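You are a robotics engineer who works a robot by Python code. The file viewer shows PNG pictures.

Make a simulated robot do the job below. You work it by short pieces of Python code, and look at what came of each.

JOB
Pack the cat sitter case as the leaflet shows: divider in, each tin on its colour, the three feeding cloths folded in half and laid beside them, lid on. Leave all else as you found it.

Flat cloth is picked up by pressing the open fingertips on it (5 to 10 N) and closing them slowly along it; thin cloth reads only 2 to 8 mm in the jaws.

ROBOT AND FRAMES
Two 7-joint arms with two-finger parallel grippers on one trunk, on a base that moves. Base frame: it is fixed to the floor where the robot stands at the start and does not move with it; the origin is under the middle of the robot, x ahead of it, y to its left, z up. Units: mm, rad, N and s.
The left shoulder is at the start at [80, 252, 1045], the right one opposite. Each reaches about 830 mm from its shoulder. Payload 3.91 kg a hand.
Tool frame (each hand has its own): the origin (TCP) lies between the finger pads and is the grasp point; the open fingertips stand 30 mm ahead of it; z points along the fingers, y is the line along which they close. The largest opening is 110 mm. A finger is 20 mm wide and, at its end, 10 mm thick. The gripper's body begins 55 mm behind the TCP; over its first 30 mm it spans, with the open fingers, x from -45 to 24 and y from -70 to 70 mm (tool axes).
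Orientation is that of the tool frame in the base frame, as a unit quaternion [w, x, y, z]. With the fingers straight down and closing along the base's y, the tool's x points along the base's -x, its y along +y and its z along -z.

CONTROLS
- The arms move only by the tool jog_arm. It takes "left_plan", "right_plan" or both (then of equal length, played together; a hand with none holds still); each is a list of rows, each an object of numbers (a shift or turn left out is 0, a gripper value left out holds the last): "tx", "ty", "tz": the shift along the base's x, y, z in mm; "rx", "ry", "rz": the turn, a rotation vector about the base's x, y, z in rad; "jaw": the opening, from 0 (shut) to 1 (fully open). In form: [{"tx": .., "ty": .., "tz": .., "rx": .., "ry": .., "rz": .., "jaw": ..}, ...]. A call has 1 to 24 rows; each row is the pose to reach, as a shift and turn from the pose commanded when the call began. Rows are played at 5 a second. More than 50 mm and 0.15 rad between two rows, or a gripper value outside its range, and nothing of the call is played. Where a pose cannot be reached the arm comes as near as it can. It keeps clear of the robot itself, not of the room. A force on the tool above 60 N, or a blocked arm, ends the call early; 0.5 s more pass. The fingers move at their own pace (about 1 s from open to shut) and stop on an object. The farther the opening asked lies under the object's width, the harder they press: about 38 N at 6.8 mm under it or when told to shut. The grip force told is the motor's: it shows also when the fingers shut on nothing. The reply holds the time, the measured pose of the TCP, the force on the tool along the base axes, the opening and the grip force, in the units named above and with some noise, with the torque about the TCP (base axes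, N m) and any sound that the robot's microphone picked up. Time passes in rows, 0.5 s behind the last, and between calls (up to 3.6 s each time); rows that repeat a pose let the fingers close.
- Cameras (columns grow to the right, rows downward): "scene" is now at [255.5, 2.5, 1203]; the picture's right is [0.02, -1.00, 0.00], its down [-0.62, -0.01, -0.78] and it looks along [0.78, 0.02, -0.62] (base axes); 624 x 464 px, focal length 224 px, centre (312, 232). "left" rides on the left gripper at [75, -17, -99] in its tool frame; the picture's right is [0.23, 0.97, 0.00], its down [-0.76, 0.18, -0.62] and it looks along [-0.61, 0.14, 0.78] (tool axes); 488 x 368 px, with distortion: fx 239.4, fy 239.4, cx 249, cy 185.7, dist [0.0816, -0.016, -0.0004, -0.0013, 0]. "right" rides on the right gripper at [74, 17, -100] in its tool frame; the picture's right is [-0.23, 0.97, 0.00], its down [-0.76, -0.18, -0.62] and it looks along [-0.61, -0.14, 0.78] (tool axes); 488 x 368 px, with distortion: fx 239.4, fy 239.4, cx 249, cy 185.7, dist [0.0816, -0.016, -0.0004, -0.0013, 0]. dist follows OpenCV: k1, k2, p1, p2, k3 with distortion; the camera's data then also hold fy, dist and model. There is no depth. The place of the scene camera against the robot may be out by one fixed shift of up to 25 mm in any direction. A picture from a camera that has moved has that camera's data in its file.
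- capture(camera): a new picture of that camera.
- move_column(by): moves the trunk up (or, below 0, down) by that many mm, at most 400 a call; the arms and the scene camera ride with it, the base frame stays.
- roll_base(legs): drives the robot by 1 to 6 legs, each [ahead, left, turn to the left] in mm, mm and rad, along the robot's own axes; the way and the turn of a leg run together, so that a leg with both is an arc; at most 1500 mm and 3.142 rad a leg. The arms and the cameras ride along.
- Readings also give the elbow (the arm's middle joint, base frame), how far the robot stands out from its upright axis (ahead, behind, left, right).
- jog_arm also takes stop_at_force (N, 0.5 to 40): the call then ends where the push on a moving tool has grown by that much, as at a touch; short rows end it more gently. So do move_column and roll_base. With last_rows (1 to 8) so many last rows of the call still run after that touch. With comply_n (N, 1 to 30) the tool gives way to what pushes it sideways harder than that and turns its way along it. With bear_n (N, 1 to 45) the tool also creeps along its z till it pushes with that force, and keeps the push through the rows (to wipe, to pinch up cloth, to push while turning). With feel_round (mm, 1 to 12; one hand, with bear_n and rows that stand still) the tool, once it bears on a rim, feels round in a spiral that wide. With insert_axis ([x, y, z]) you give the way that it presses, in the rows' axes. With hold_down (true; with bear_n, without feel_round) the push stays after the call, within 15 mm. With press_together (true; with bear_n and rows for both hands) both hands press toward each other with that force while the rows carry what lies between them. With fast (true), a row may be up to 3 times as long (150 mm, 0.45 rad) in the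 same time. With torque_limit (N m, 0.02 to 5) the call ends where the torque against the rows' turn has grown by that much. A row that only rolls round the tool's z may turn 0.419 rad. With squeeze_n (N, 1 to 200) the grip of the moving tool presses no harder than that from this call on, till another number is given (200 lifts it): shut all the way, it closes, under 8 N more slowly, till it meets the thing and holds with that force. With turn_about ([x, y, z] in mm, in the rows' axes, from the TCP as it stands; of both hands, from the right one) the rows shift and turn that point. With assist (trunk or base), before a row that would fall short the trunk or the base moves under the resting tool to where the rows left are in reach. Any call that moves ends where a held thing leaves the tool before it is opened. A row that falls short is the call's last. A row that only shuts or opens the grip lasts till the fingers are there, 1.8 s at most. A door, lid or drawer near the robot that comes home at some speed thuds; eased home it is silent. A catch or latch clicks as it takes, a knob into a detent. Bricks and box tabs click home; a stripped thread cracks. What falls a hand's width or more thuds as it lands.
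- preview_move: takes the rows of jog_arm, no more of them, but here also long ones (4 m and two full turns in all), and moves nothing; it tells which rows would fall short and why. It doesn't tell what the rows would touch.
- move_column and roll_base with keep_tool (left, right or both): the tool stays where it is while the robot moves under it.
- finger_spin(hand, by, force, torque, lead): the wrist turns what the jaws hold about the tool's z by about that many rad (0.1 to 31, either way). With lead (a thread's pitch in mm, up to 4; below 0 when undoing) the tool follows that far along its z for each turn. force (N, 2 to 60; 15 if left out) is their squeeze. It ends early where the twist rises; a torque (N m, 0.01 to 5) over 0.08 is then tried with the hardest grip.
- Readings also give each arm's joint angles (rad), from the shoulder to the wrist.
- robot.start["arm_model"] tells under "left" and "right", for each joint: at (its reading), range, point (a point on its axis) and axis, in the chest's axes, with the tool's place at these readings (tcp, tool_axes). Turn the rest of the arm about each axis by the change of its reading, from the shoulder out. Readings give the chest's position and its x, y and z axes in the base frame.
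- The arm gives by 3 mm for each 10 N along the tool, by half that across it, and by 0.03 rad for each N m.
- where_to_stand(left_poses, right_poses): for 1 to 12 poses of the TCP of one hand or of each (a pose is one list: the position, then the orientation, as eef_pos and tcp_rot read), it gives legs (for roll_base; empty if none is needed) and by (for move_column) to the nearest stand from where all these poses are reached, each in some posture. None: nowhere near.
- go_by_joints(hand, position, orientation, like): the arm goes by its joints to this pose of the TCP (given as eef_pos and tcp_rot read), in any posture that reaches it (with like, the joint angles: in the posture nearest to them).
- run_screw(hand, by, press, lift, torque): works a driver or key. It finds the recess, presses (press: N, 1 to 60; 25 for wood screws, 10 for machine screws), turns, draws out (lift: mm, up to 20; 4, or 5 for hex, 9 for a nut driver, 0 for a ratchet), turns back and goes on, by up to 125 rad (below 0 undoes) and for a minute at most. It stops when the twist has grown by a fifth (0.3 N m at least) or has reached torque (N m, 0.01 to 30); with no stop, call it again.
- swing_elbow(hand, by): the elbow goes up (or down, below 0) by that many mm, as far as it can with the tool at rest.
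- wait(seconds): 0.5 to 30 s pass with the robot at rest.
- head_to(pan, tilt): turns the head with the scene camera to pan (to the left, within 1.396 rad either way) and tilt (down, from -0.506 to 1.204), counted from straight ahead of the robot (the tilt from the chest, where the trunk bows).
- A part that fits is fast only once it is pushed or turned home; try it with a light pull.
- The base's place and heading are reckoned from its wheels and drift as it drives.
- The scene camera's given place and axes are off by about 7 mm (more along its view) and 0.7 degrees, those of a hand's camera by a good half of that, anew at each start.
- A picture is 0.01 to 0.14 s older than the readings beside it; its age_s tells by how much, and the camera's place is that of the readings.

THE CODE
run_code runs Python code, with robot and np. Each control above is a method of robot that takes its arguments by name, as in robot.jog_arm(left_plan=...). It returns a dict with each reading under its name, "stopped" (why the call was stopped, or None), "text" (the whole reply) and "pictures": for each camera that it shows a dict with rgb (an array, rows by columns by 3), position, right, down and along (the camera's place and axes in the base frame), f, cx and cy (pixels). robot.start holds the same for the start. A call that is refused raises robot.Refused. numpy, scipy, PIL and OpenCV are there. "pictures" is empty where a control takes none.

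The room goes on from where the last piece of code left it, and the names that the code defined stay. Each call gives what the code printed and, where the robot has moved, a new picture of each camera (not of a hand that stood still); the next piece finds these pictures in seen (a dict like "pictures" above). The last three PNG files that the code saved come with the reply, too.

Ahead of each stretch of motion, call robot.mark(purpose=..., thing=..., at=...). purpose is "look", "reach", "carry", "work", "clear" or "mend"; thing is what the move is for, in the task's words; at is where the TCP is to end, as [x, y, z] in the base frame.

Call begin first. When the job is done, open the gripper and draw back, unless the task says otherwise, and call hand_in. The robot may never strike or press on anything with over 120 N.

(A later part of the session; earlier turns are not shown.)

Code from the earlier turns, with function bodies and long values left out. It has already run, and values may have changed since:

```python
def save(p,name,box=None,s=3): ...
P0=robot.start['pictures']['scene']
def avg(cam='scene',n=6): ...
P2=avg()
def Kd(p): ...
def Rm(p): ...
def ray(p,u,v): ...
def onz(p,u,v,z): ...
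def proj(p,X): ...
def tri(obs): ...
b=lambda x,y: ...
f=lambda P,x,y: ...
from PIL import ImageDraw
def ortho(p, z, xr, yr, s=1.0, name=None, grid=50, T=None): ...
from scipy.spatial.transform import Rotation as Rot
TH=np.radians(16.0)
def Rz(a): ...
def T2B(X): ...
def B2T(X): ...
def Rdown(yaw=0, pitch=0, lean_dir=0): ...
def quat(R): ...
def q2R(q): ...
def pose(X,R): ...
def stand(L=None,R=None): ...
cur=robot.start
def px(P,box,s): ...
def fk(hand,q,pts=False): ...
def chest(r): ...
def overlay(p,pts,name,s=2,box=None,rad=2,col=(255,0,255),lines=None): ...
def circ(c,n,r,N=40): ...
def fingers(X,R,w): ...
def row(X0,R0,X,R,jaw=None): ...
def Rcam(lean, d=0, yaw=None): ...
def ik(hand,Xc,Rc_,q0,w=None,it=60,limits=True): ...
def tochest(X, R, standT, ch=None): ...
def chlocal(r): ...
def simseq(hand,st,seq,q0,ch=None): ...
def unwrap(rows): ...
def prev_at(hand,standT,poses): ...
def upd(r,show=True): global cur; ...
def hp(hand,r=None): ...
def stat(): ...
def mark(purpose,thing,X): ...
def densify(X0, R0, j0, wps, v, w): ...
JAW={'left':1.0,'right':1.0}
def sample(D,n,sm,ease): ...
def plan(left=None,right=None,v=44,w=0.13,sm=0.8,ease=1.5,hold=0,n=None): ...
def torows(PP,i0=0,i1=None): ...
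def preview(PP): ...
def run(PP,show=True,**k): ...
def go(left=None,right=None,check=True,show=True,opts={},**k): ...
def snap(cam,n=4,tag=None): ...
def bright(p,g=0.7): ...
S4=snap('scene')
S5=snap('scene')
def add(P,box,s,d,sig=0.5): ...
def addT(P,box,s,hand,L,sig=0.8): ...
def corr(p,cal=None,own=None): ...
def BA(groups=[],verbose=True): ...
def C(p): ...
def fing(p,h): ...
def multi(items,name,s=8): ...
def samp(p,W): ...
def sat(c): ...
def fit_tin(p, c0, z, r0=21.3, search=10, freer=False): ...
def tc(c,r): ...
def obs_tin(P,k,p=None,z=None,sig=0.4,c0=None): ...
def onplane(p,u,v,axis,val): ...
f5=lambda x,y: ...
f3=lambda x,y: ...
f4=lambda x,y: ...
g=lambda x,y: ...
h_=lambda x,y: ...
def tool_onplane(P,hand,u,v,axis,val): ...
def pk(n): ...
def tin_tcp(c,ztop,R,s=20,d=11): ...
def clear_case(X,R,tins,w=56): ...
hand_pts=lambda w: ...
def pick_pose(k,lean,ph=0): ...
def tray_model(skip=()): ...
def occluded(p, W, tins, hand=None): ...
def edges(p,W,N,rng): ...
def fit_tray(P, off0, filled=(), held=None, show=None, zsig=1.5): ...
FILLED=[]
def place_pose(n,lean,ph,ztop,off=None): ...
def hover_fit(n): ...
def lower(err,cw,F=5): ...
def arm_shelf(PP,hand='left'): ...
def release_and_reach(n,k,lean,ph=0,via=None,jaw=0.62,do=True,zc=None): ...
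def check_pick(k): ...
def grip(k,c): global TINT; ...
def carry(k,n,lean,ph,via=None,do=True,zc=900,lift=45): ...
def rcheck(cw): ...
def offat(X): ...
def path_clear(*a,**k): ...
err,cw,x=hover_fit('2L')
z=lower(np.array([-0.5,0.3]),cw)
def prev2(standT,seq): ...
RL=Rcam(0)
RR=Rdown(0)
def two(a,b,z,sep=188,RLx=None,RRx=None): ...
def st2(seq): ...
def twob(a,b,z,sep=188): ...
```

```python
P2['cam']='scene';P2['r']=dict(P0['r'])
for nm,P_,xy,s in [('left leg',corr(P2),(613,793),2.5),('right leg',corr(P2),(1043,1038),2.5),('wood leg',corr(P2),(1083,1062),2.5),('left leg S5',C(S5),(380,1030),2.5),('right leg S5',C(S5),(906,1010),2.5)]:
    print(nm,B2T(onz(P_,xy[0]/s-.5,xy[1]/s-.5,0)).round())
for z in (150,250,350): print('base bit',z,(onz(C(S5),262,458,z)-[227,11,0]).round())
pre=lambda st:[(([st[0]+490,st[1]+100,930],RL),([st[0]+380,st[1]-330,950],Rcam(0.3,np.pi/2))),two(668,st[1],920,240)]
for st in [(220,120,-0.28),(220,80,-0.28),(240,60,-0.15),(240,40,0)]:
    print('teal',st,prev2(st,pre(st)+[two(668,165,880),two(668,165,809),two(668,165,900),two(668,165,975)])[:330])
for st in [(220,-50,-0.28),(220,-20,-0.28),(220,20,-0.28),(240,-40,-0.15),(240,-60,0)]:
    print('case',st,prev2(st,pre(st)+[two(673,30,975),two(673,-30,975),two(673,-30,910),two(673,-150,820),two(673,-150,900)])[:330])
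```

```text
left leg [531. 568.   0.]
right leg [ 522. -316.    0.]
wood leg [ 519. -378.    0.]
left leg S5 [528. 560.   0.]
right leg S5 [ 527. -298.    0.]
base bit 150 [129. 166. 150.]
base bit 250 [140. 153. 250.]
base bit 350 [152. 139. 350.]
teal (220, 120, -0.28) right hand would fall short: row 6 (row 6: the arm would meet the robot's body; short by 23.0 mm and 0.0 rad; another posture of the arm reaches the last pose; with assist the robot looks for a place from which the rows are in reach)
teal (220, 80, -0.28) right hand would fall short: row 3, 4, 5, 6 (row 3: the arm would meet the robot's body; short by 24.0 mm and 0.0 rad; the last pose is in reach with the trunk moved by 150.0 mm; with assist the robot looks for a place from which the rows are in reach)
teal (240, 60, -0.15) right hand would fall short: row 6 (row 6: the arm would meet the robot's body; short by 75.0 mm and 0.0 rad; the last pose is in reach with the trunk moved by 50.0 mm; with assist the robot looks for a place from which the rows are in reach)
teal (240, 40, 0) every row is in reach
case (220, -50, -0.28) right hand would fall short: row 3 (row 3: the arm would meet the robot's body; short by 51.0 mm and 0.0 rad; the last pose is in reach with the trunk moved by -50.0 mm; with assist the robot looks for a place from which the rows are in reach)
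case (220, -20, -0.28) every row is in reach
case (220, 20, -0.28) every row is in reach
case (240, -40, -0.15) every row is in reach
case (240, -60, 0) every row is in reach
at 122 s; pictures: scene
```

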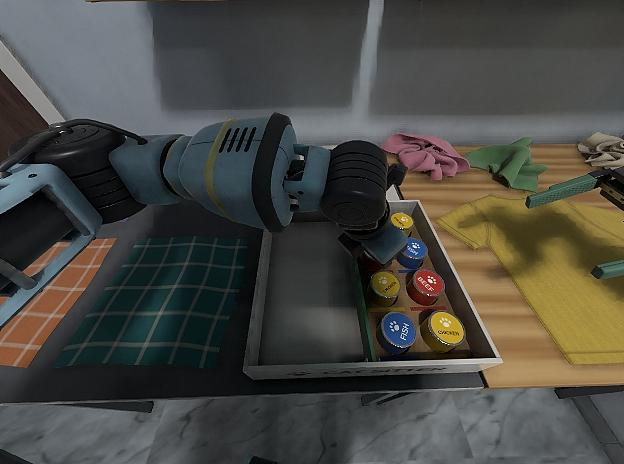

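```python
pre=lambda st:[(([st[0]+490,st[1]+100,930],RL),([st[0]+380,st[1]-330,950],Rcam(0.3,np.pi/2))),two(st[0]+430,st[1],920,240)]
for st in [(400,280,0),(400,285,0.12),(420,270,0.12),(400,285,0.25)]:
    print('purple',st,prev2(st,pre(st)+[two(981,449,870,176),two(981,449,809,176),two(960,440,930,176),two(860,330,975,176)])[:400])
for st in [(240,330,0),(240,360,0)]:
    print('orange',st,prev2(st,pre(st)+[two(675,449,880),two(675,449,809),two(675,449,930),two(675,400,975)])[:330])
for st in [(240,-10,0),(260,-10,0),(240,0,-0.03),(215,-20,0),(215,-10,0.0),(260,-20,0.05)]:
    print('both',st,prev2(st,pre(st)+[two(668,165,860),two(668,165,809),two(668,160,920),two(673,40,965),two(673,-30,965),two(673,-30,910),two(673,-150,820),two(673,-150,900)])[:330])
```

```text
purple (400, 280, 0) right hand would fall short: row 3, 4, 5 (row 3: the arm would meet the robot's body; short by 30.0 mm and 0.0 rad; the last pose is in reach with the trunk moved by -50.0 mm; with assist the robot looks for a place from which the rows are in reach)
purple (400, 285, 0.12) left hand would fall short: row 4, 5 (row 4: the arm would meet the other arm; short by 15.0 mm and 0.0 rad; another posture of the arm reaches the last pose; with assist the robot looks for a place from which the rows are in reach)
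right hand would fall short: row 3, 4 (row 3: the arm would meet the other arm; short by 17.0 mm and 0.0 rad; the last pose is in reach with the trunk moved by -50.0 m
purple (420, 270, 0.12) every row is in reach
purple (400, 285, 0.25) left hand would fall short: row 2, 3, 4, 5 (row 2: the arm would meet the robot's body; short by 9.0 mm and 0.0 rad; another posture of the arm reaches the last pose; with assist the robot looks for a place from which the rows are in reach)
right hand would fall short: row 2, 3 (row 2: joint 4 at its end (1 is at the shoulder); short by 241.0 mm and 1.169 rad; another posture of the arm reaches th
orange (240, 330, 0) every row is in reach
orange (240, 360, 0) every row is in reach
both (240, -10, 0) left hand would fall short: row 10 (row 10: the arm would meet the robot's body; short by 40.0 mm and 0.0 rad; no clear posture reaches the last pose from here; it does with the base 100.0 mm ahead and 0.0 to the left; it does with the tool turned by [0.0, -0.262, 0.0] rad about the base axes; with assist the robot looks for a p
both (260, -10, 0) right hand would fall short: row 3, 4, 5 (row 3: the arm would meet the robot's body; short by 32.0 mm and 0.0 rad; another posture of the arm reaches the last pose; with assist the robot looks for a place from which the rows are in reach)
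both (240, 0, -0.03) left hand would fall short: row 10 (row 10: the arm would meet the robot's body; short by 20.0 mm and 0.0 rad; the last pose is in reach with the trunk moved by 50.0 mm; with assist the robot looks for a place from which the rows are in reach)
right hand would fall short: row 3, 4, 5 (row 3: the arm would meet the robot's body; 
both (215, -20, 0) left hand would fall short: row 9, 10 (row 9: the arm would meet the robot's body; short by 4.0 mm and 0.0 rad; no clear posture reaches the last pose from here; it does with the base 100.0 mm ahead and 0.0 to the left; it does with the tool turned by [0.0, -0.262, 0.0] rad about the base axes; with assist the robot looks for a 
both (215, -10, 0.0) left hand would fall short: row 9, 10 (row 9: the arm would meet the robot's body; short by 16.0 mm and 0.0 rad; no clear posture reaches the last pose from here; it does with the base 100.0 mm ahead and 0.0 to the left; it does with the tool turned by [0.0, -0.262, 0.0] rad about the base axes; with assist the robot looks for a
both (260, -20, 0.05) left hand would fall short: row 10 (row 10: the arm would meet the robot's body; short by 60.0 mm and 0.0 rad; no clear posture reaches the last pose from here; it does with the base 100.0 mm ahead and 0.0 to the left; it does with the tool turned by [-0.017, -0.262, 0.0] rad about the base axes; with assist the robot looks for
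at 122 s; pictures: scene
```

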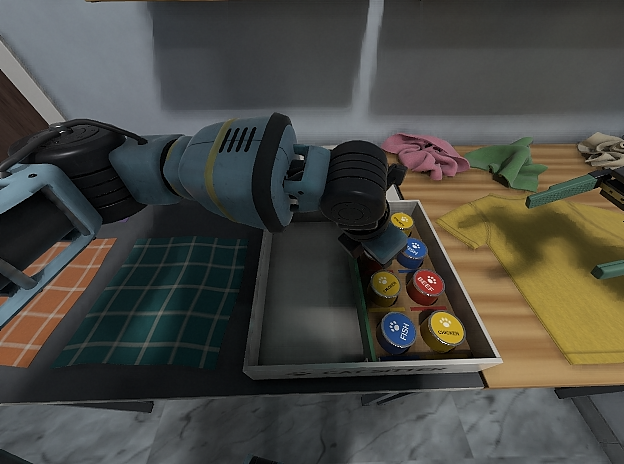

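```python
def rstand():
    x,y,h=cur['robot x, y, heading'];return np.r_[B2T([x,y,0])[:2],h-TH]
def leg(s0,s1):
    t=s1[2]-s0[2];D=np.array([s1[0]-s0[0],s1[1]-s0[1],0.]);k=np.sinc(t/2/np.pi)
    v=Rz(-(s0[2]+t/2))@D/k;return [float(v[0]),float(v[1]),float(t)]
def drive(*sts):
    s=rstand();L=[]
    for t in sts: L.append(leg(s,t));s=np.array(t)
    r=upd(robot.roll_base(legs=L));print('stand',rstand().round(3));return r
X0,R0=hp('left')
mark('clear','red tin',[735,-100,905])
upd(robot.jog_arm(left_plan=[{'jaw':0.505}],squeeze_n=200),False);JAW['left']=0.505
PP=plan(left=[(X0+[0,0,32],R0,0.505,22),([712,-190,890],R0,0.505),([735,-100,905],Rcam(0,-0.277),0.5)],sm=0.6)
print(path_clear(PP,skip=('2L',)),preview(PP));run(PP)
S20=snap('scene');R20=snap('right')
mark('reach','teal feeding cloth',[735,163,905])
drive((228,70,0))
S21=snap('scene');L21=snap('left',10)
save(bright(R20),'b.png',(130,0,460,180),4.5)
save(bright(S21),'a.png',None,2.5)
```

```text
{'div': 5.1, '1L': 6.1, '3L': 12.0, '2R': 24.7, '1R': 36.4} n=10 every row is in reach
t 125.1 stopped: None
left [ 735.2 -100.2  905.1] z [ 0.004 -0.001 -1.   ] y [-0.272 -0.962  0.   ] F [0.3 0.2 0.3] M [-0.04  0.02  0.  ] w 55.4 ff 0.1
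   q [ 2.19  0.48 -1.46  1.74  1.62 -1.69 -1.86] elb [ 698.  204. 1057.]
right [ 650.1 -450.   960.2] z [ 0.004  0.89  -0.455] y [ 1.    -0.005 -0.   ] F [0.3 0.  0.2] M [-0.04  0.02  0.02] w 110.2 ff 0.0
   q [ 2.1   1.04 -1.48  1.46 -0.51  1.46 -1.47] elb [ 341. -632. 1036.]
left joints allow a turn about the tool's z of: [1.047, -4.887]
t 127.1 stopped: None
left [736.  159.2 904.6] z [ 0.006 -0.001 -1.   ] y [-0.006 -1.     0.001] F [0.1 0.3 0.6] M [-0.05  0.    0.  ] w 55.4 ff 0.0
   q [ 2.18  0.48 -1.46  1.74  1.62 -1.69 -1.87] elb [ 620.  442. 1057.]
right [ 746.8 -200.7  960.3] z [-0.231  0.86  -0.456] y [0.965 0.261 0.001] F [0.3 0.1 0.1] M [-0.01  0.02  0.04] w 110.2 ff 0.2
   q [ 2.1   1.04 -1.48  1.46 -0.51  1.46 -1.47] elb [ 497. -458. 1036.]
stand [231.368  69.311  -0.003]
at 127 s; pictures: scene, right, left, b.png, a.png
```

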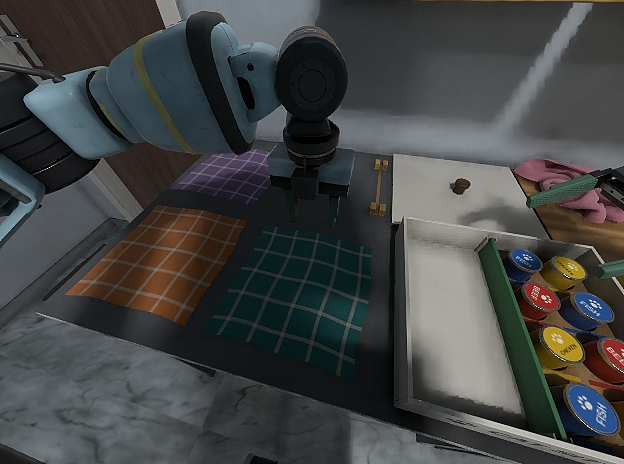

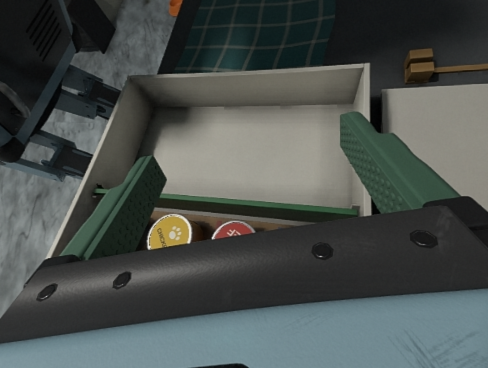

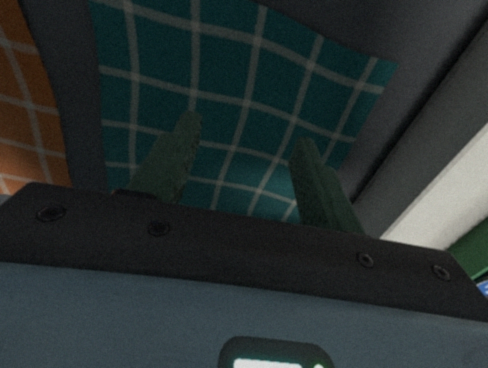

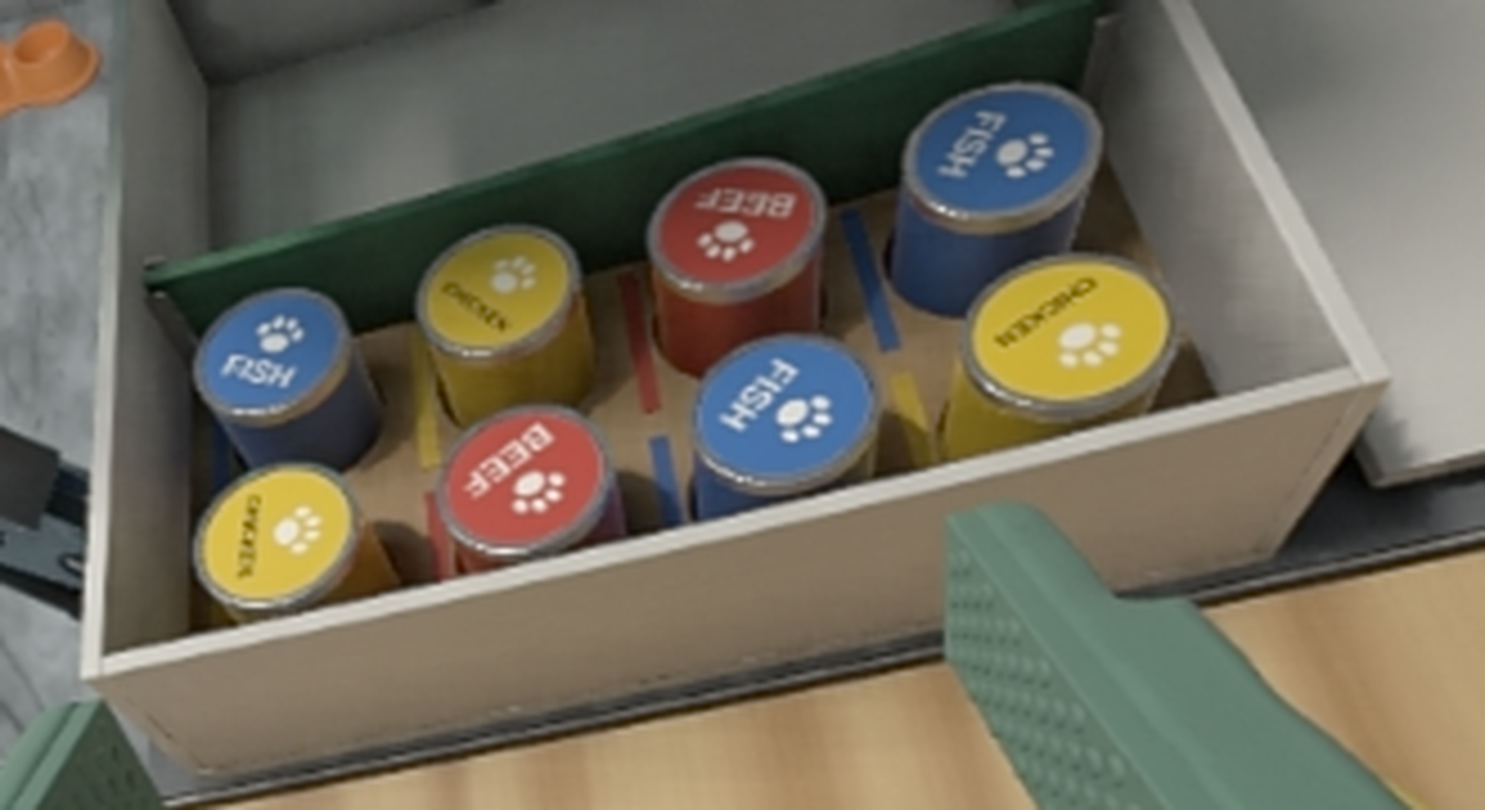

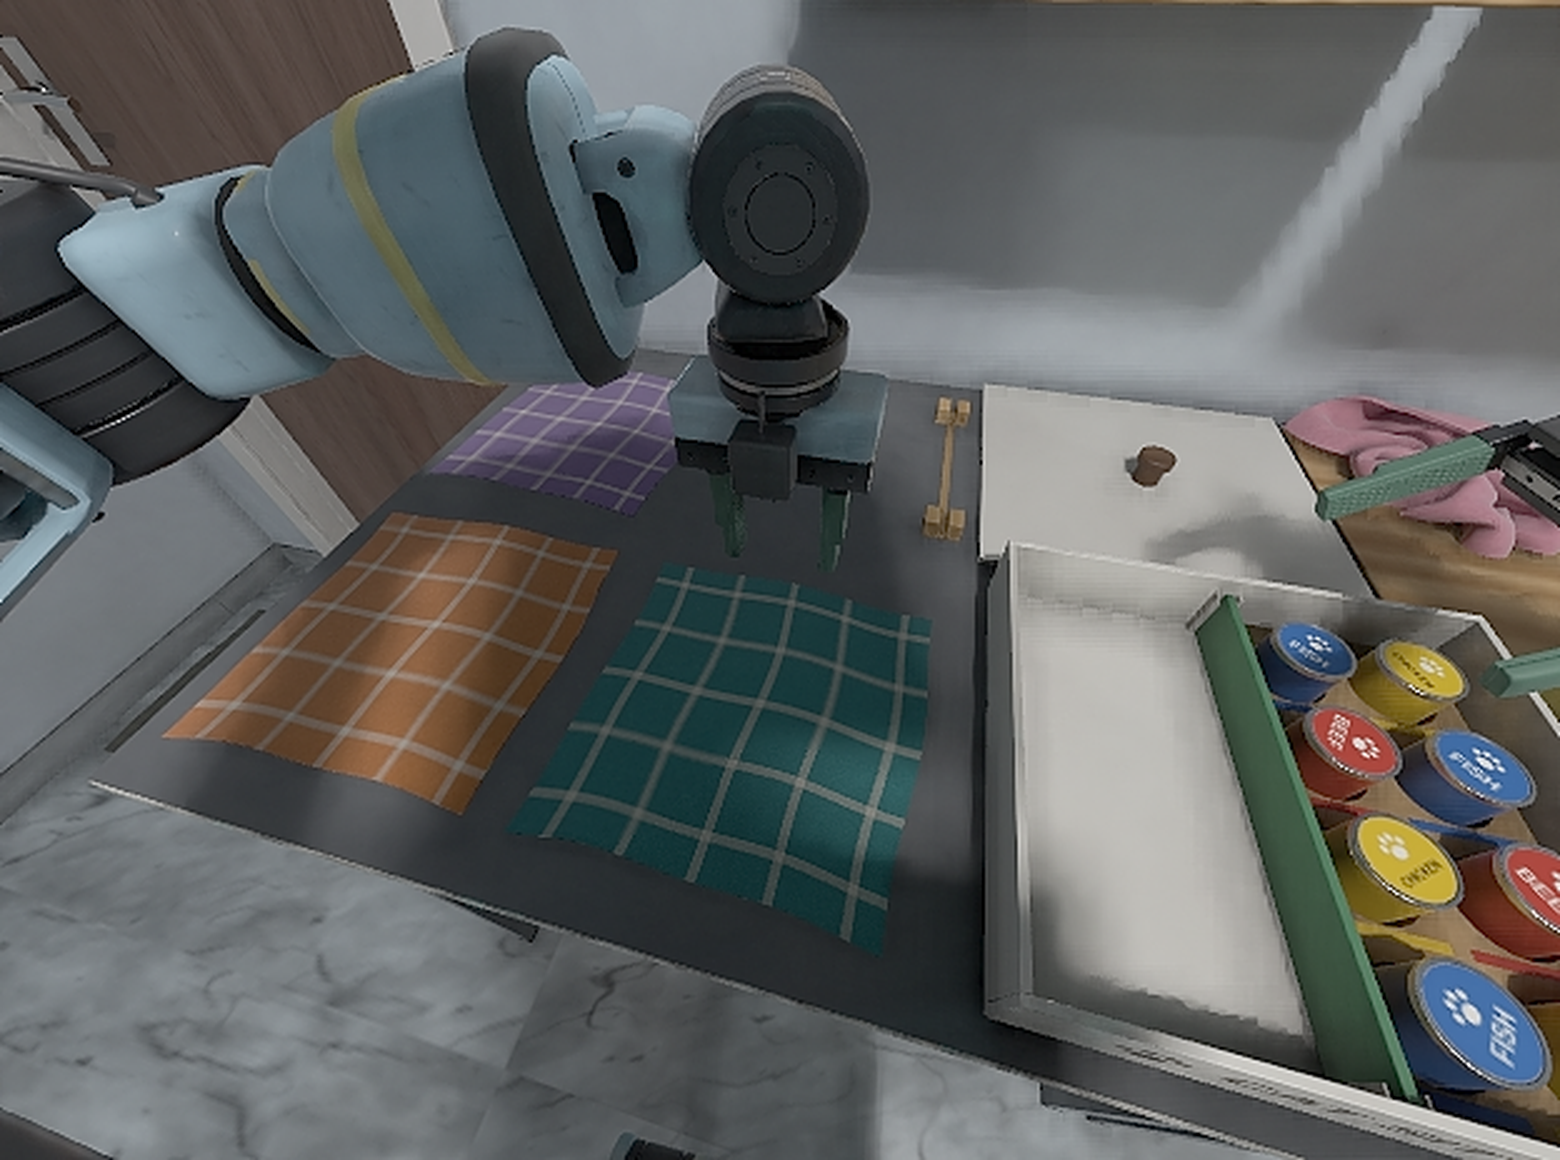

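```python
ortho(bright(corr(S21)),779,(490,880),(-20,620),2.2,'a.png',T=T2B,grid=20)
ortho(bright(corr(S21)),840.5,(490,880),(-350,40),2.5,'b.png',T=T2B,grid=20)
ortho(bright(corr(L21)),774.6,(600,880),(0,340),3,'c.png',T=T2B,grid=20)
```

```text
at 127 s; pictures: a.png, b.png, c.png
```

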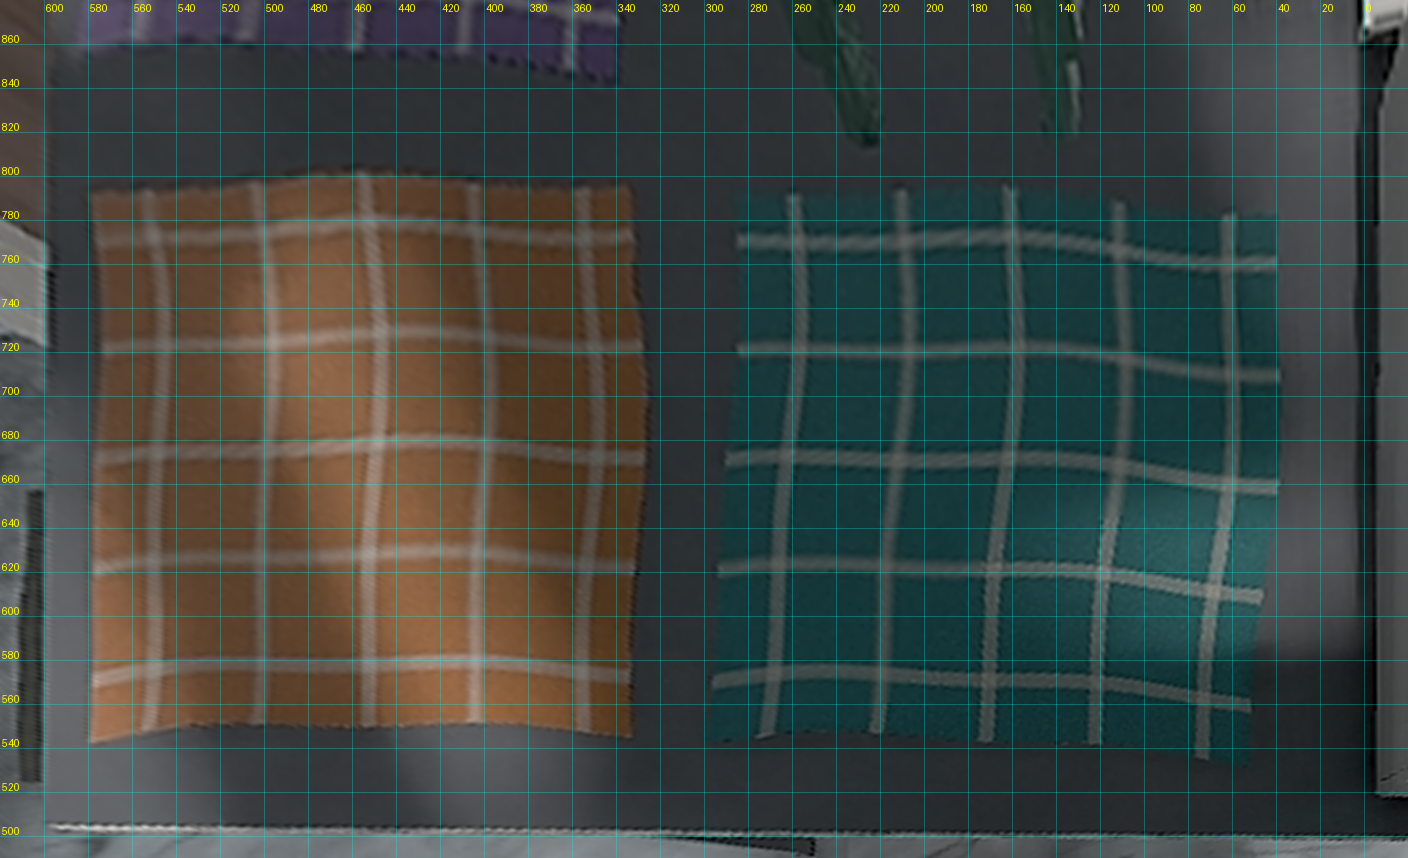

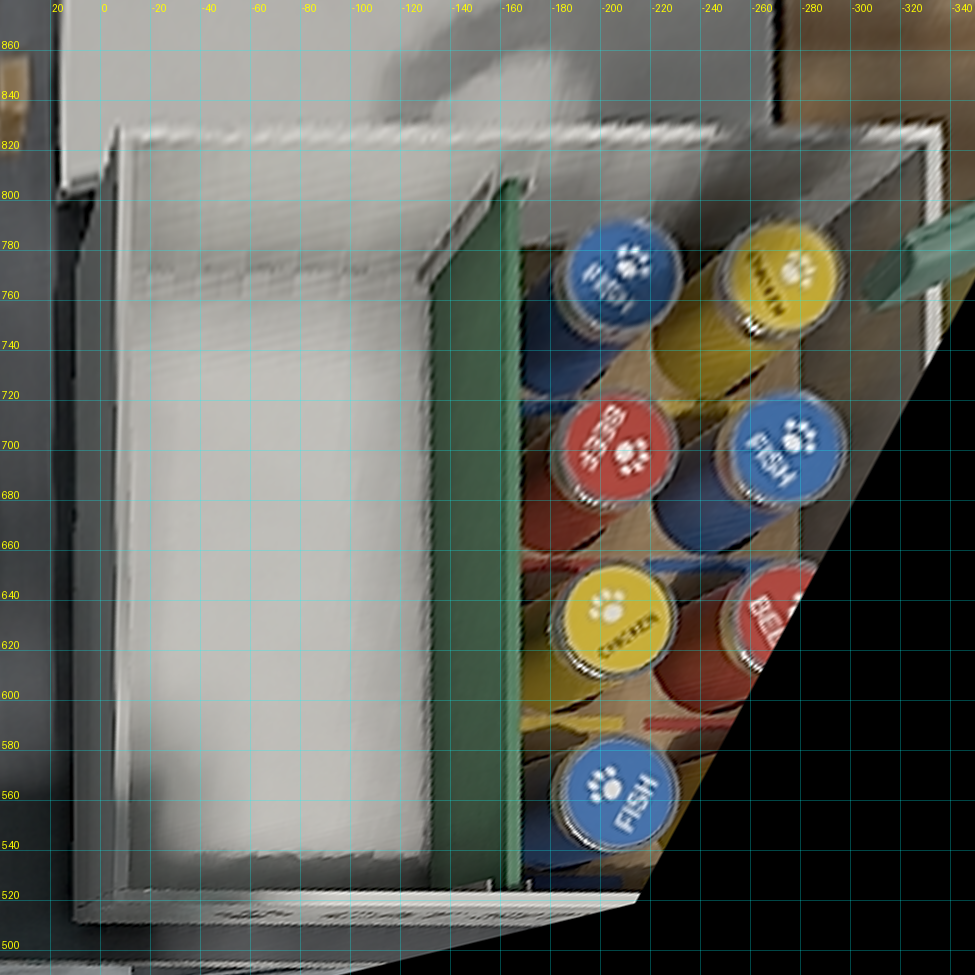

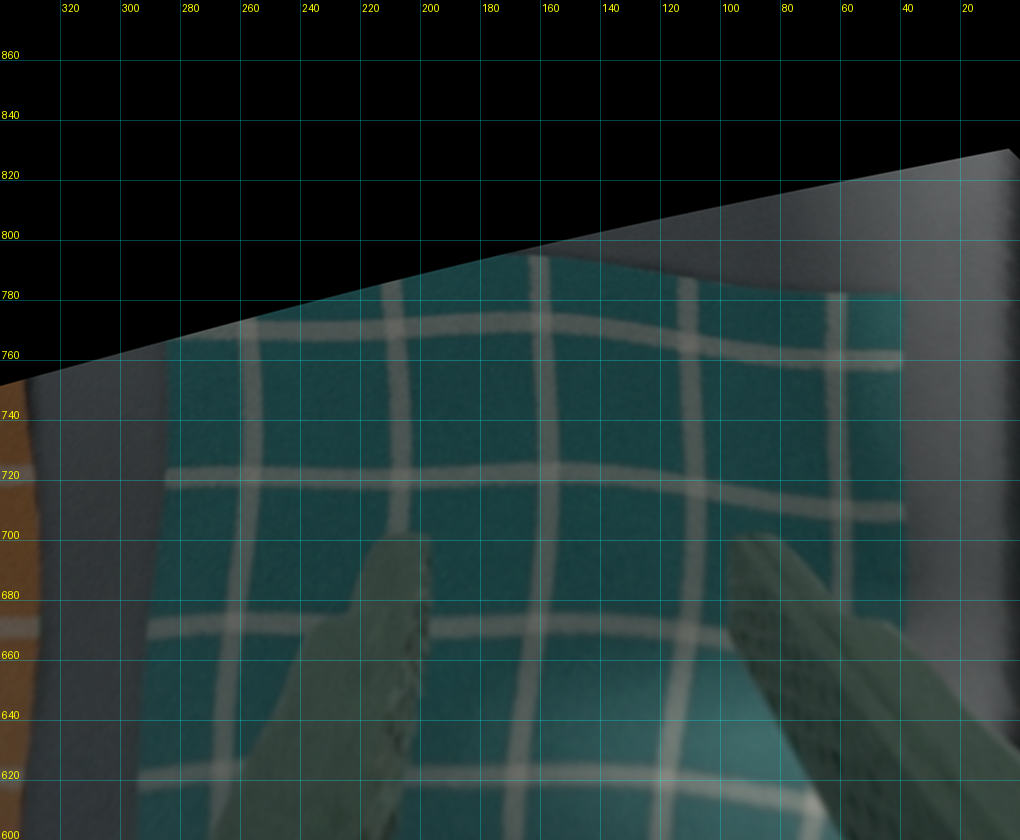

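```python
YW=-0.06
PL_=np.array([765,162.5,804.6]);PRr=np.array([573,174.5,815])
mark('reach','teal feeding cloth',PL_+[0,0,14])
PP=plan(left=[([772,162.5,890],Rcam(0,YW),0.46),(PL_+[0,0,14],Rcam(0,YW),0.46)],right=[([620,-30,925],Rdown(-0.6,0.3,np.pi/2),0.6),(PRr+[0,-15,65],Rdown(YW),0.46),(PRr+[0,0,14],Rdown(YW),0.46,25)])
print(preview(PP))
print([ (round(X[0]),round(X[1]),round(X[2])) for X,R,j in PP['right']])
```

```text
n=17 every row is in reach
[(740, -192, 958), (726, -173, 955), (712, -153, 950), (697, -134, 946), (682, -114, 942), (668, -94, 938), (653, -75, 934), (638, -55, 930), (624, -33, 925), (613, -1, 918), (603, 37, 909), (594, 76, 900), (584, 114, 891), (576, 148, 879), (573, 165, 861), (573, 172, 839), (573, 174, 829)]
at 127 s; pictures: scene
```

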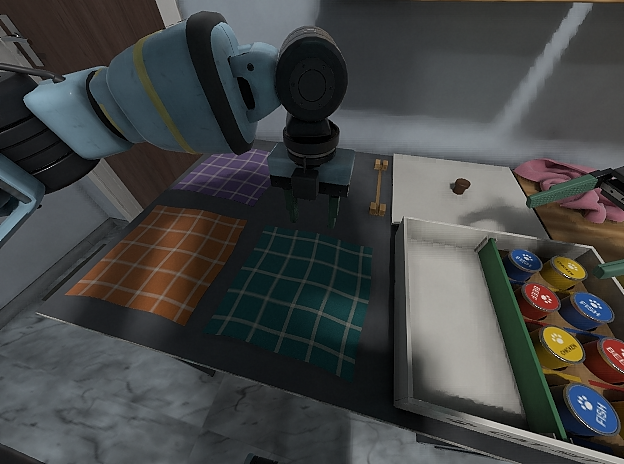

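```python
run(PP)
L22=snap('left',10);R22=snap('right');S22=snap('scene')
def hview(P,hand,z,name,c,s=5,half=(90,130)):
    im=ortho(bright(corr(P)),z,(c[0]-half[0],c[0]+half[0]),(c[1]-half[1],c[1]+half[1]),s,None,T=T2B,grid=10)
    X,R=hp(hand,P['r']);d=ImageDraw.Draw(im);x=(c[1]+half[1]-X[1])*s;y=(c[0]+half[0]-X[0])*s
    d.line([(x-15,y),(x+15,y)],fill=(255,0,255),width=2);d.line([(x,y-15),(x,y+15)],fill=(255,0,255),width=2);im.save(name)
hview(L22,'left',774.6,'a.png',(760,160));hview(R22,'right',785,'b.png',(580,170))
```

```text
t 130.9 stopped: None
left [765.1 162.7 818.7] z [-0.002  0.002 -1.   ] y [-0.063 -0.998 -0.002] F [0.  0.4 0.6] M [-0.07 -0.01  0.  ] w 49.7 ff 0.1
   q [ 2.06  0.45 -1.54  1.63  1.48 -1.57 -2.02] elb [ 622.  435. 1014.]
right [572.5 174.1 828.7] z [ 0.002 -0.    -1.   ] y [ 0.061  0.998 -0.   ] F [-0.   0.3  0. ] M [-0.05  0.   -0.01] w 51.5 ff 0.0
   q [ 2.31 -0.11 -1.77  1.79 -1.46  1.33 -1.22] elb [ 630. -120. 1089.]
left joints allow a turn about the tool's z of: [0.873, -5.061]
right joints allow a turn about the tool's z of: [3.491, -1.745]
at 131 s; pictures: scene, right, left, a.png, b.png
```

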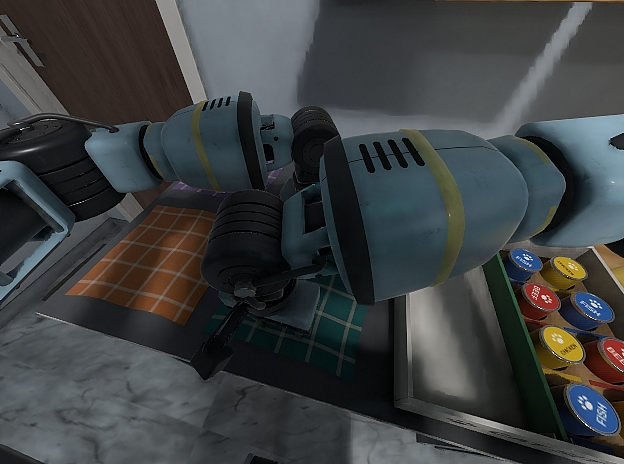

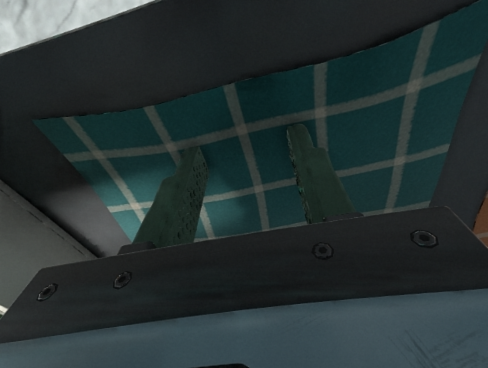

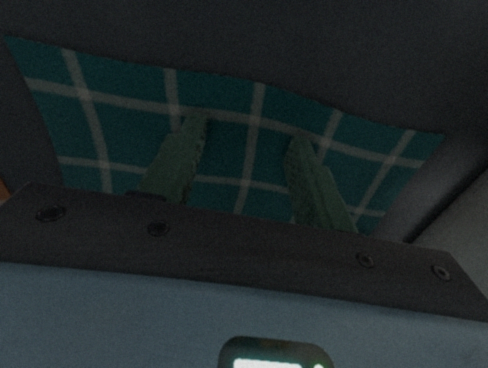

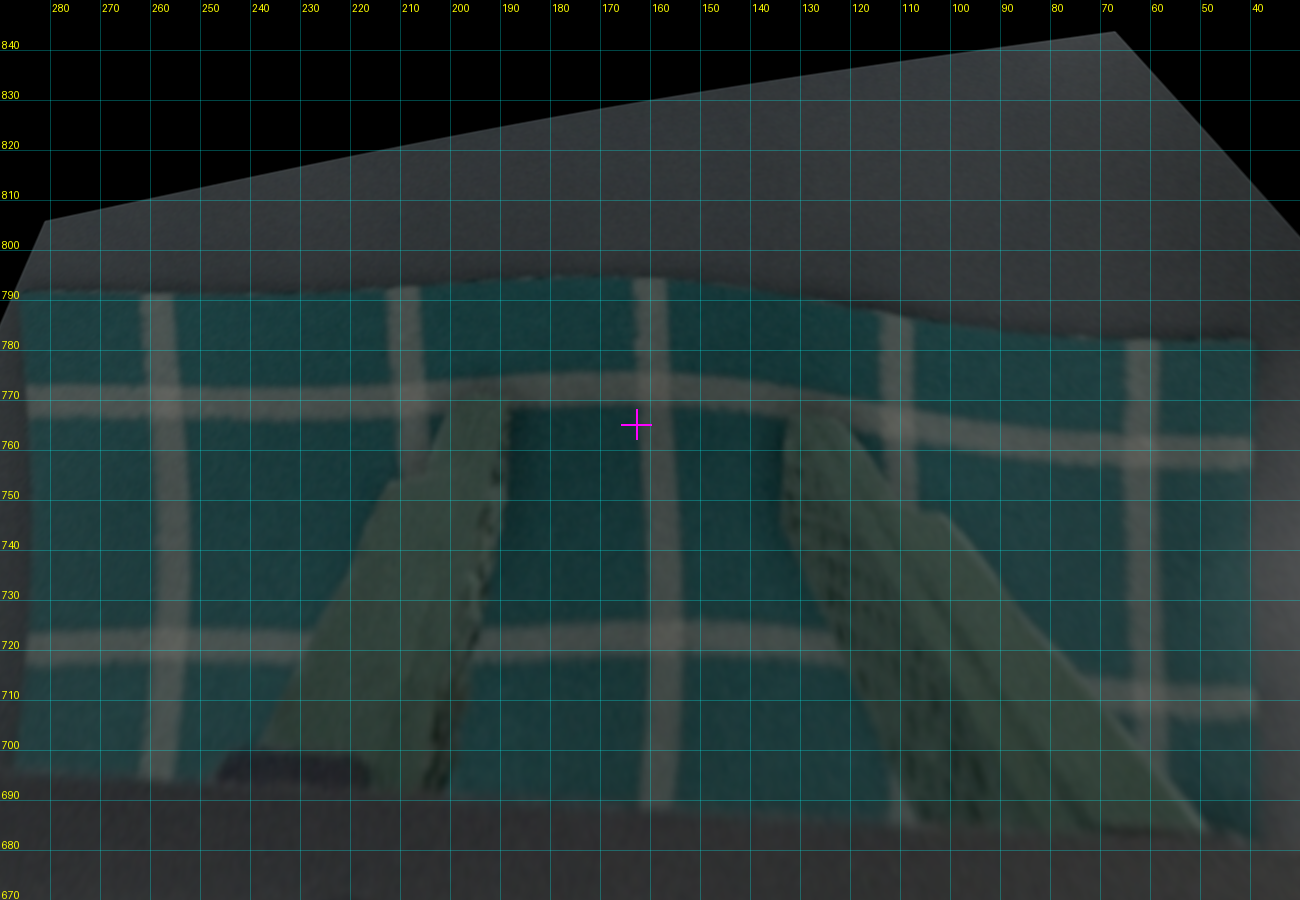

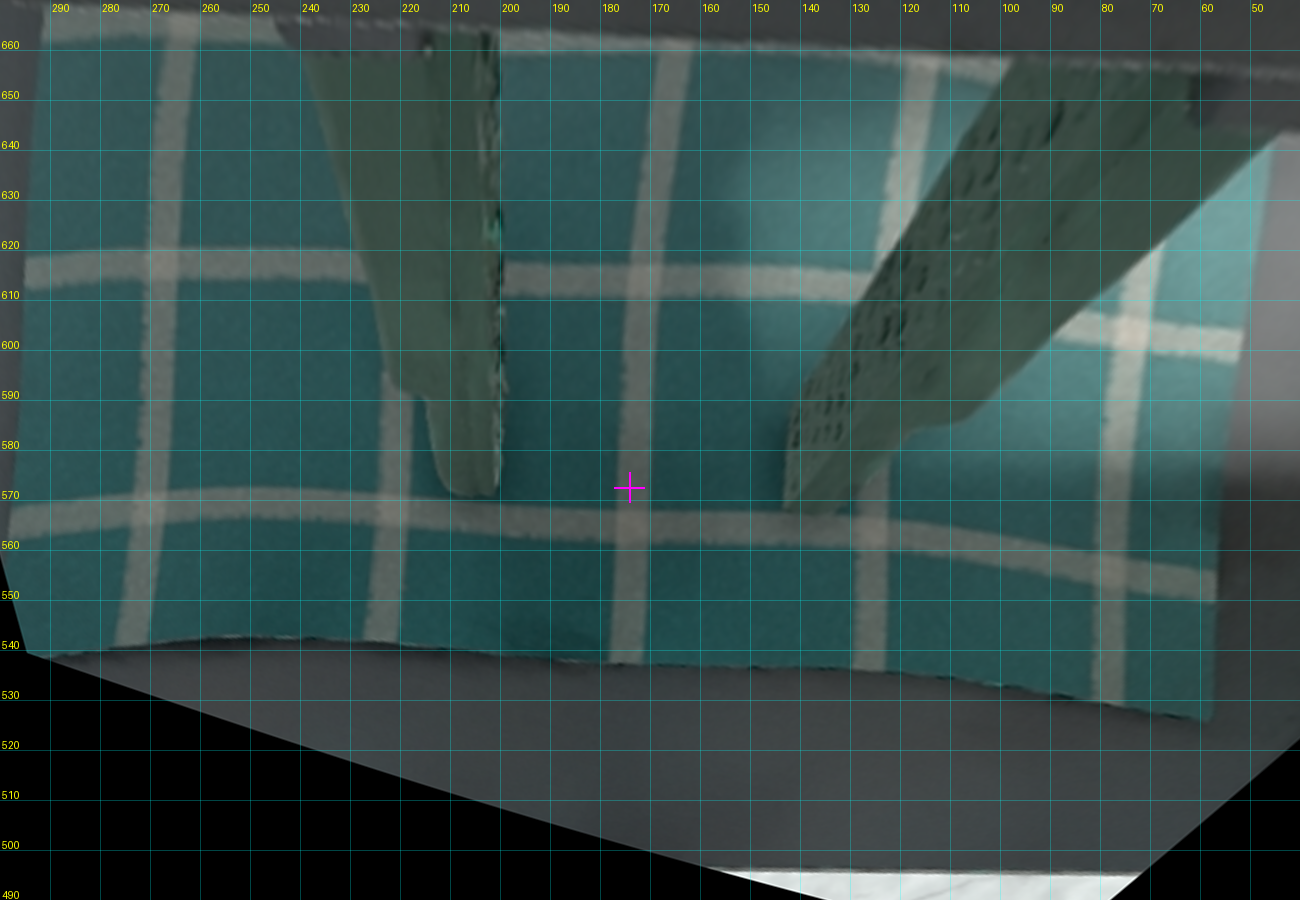

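```python
mark('reach','teal feeding cloth',PL_)
go(left=[([765,162.5,807],Rcam(0,YW),0.46)],right=[([569.5,177.3,816],Rdown(YW),0.46)],v=8,ease=0.8,show=False)
def pinch(j0=0.46,F=7,n=9):
    js=[j0]*2+list(np.linspace(j0,0,n+1)[1:])+[0]
    rows=[{'jaw':float(j)} for j in js]
    r=upd(robot.jog_arm(left_plan=rows,right_plan=rows,bear_n=F));JAW['left']=JAW['right']=0
mark('work','teal feeding cloth',PL_)
pinch()
L23=snap('left',10);R23=snap('right');S23=snap('scene')
save(bright(L23,0.55),'a.png',(0,0,488,270),3);save(bright(R23,0.6),'b.png',(0,0,488,270),3)
```

```text
t 139.7 stopped: None
left [764.5 161.8 806.2] z [ 0.003  0.004 -1.   ] y [-0.057 -0.998 -0.004] F [-0.2  1.8  8.4] M [ 0.02 -0.02  0.  ] w 5.0 ff 5.9
   q [ 2.03  0.45 -1.55  1.62  1.46 -1.55 -2.01] elb [ 621.  435. 1006.]
right [569.7 177.6 815.7] z [ 0.003 -0.005 -1.   ] y [ 0.065  0.998 -0.004] F [ 1.1 -0.6  6.6] M [-0.03  0.07 -0.03] w 5.4 ff 3.7
   q [ 2.29 -0.13 -1.79  1.78 -1.48  1.32 -1.2 ] elb [ 631. -114. 1080.]
left joints allow a turn about the tool's z of: [0.873, -5.061]
right joints allow a turn about the tool's z of: [3.84, -1.745]
at 140 s; pictures: scene, right, left, a.png, b.png
```

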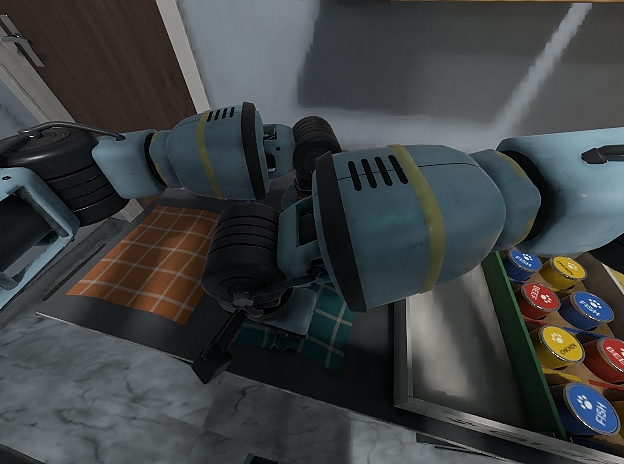

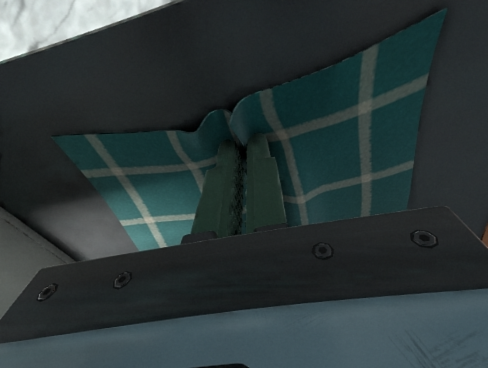

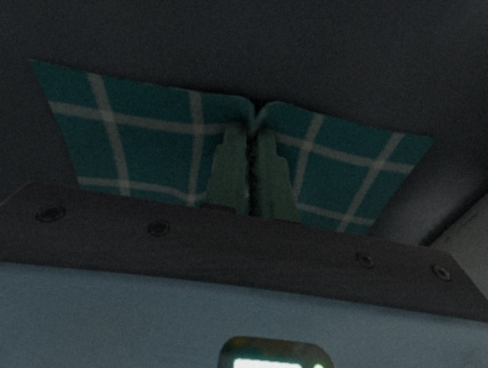

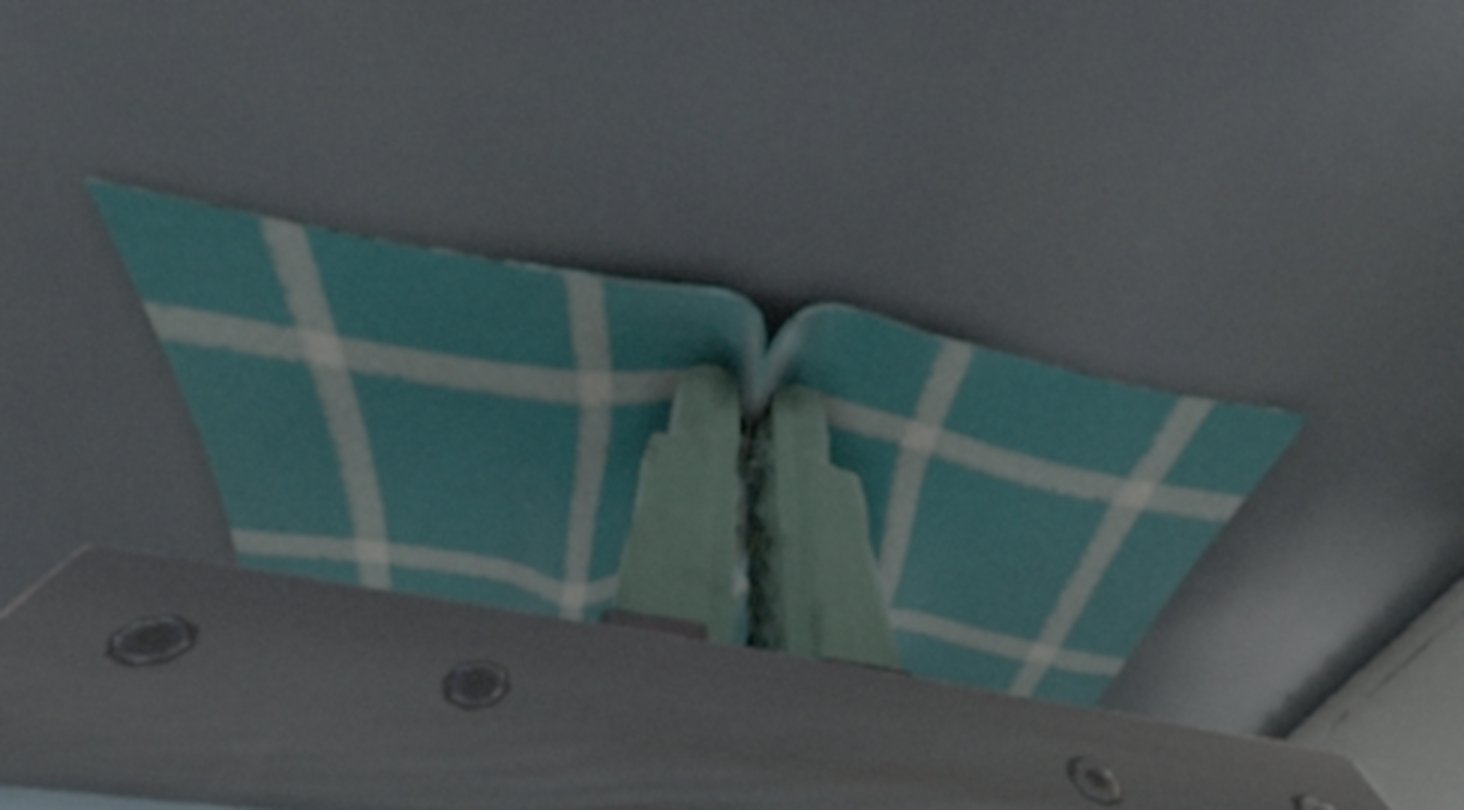

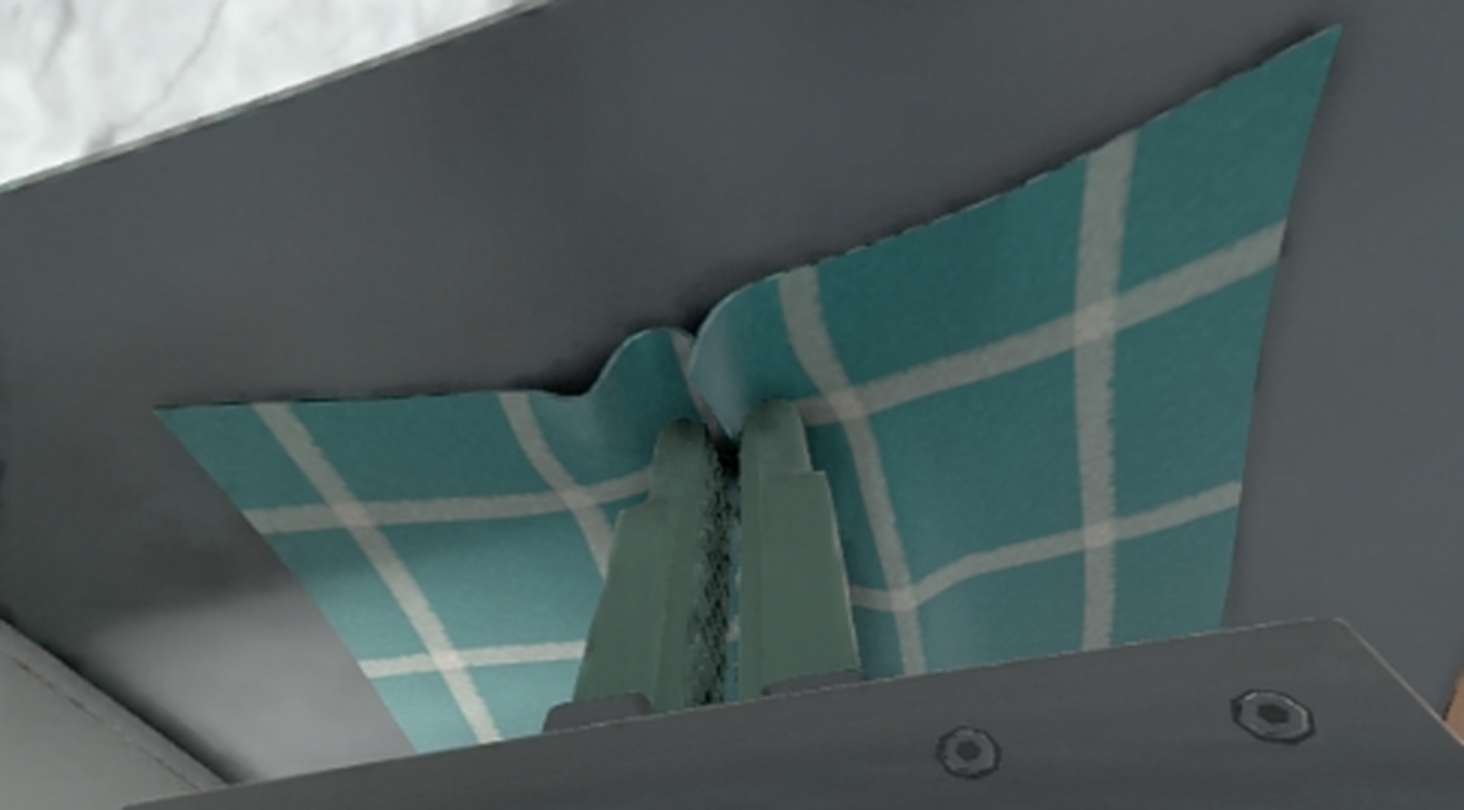

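```python
oL=np.array([0.5,1.5,3.5]);oR=np.array([4.5,-3,-5.5])   # world = told + o
def both(a,b,z,sep,yaw=0.,roll=0.,jaw=0,v=None):
    d=Rz(yaw)@[sep/2,0,0];c=np.array([a,b,z],float)
    Rl=Rz(TH)@Rz(yaw)@Rot.from_euler('x',roll).as_matrix()@Rz(-TH)
    l=(c+d-oL,Rl@Rcam(0),jaw);r=(c-d-oR,Rl@Rdown(0),jaw)
    return (l+(v,),r+(v,)) if v else (l,r)
def go2(seq,do=True,opts={},**k):
    PP=plan(left=[s[0] for s in seq],right=[s[1] for s in seq],**k)
    sp=[np.linalg.norm(l[0]+oL-r[0]-oR) for l,r in zip(PP['left'],PP['right'])]
    t=preview(PP);print('sep %.1f..%.1f'%(min(sp),max(sp)),t)
    if do:
        assert 'every row' in t
        return run(PP,**opts)
Xl,Xr=hp('left')[0]+oL,hp('right')[0]+oR;SEP=np.linalg.norm((Xl-Xr)[:2]);c=(Xl+Xr)/2;yw=np.arctan2(*(Xl-Xr)[[1,0]]);print(SEP,c,yw)
mark('work','teal feeding cloth',[769,110,965])
go2([both(c[0],c[1],835,SEP,yw,v=12),both(c[0],c[1],915,SEP,yw,v=22),both(673,110,968,SEP,0,v=22)],ease=2)
L24=snap('left',10);R24=snap('right');S24=snap('scene')
save(bright(L24,0.55),'a.png',(0,0,488,270),3);save(bright(R24,0.6),'b.png',(0,0,488,270),3)
```

```text
191.1243309684716 [669.63002257 168.98946354 809.95      ] -0.05917688260187648
sep 190.8..191.2 n=12 every row is in reach
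t 142.6 stopped: None
left [768.7 109.2 960.8] z [-0.005 -0.003 -1.   ] y [-0.004 -1.     0.003] F [-0.2  0.5  0.3] M [-0.07  0.02 -0.02] w 2.2 ff 37.9
   q [ 2.26  0.28 -1.4   1.46  1.66 -1.78 -1.93] elb [ 635.  380. 1084.]
right [573.1 113.2 969.7] z [-0.003  0.005 -1.   ] y [-0.004  1.     0.005] F [ 0.6  0.4 -0.2] M [-0.06  0.04 -0.03] w 2.2 ff 37.3
   q [ 2.5   0.11 -1.51  1.92 -1.21  1.54 -1.34] elb [ 620. -193. 1157.]
left joints allow a turn about the tool's z of: [1.047, -4.887]
right joints allow a turn about the tool's z of: [3.142, -1.745]
at 143 s; pictures: scene, right, left, a.png, b.png
```

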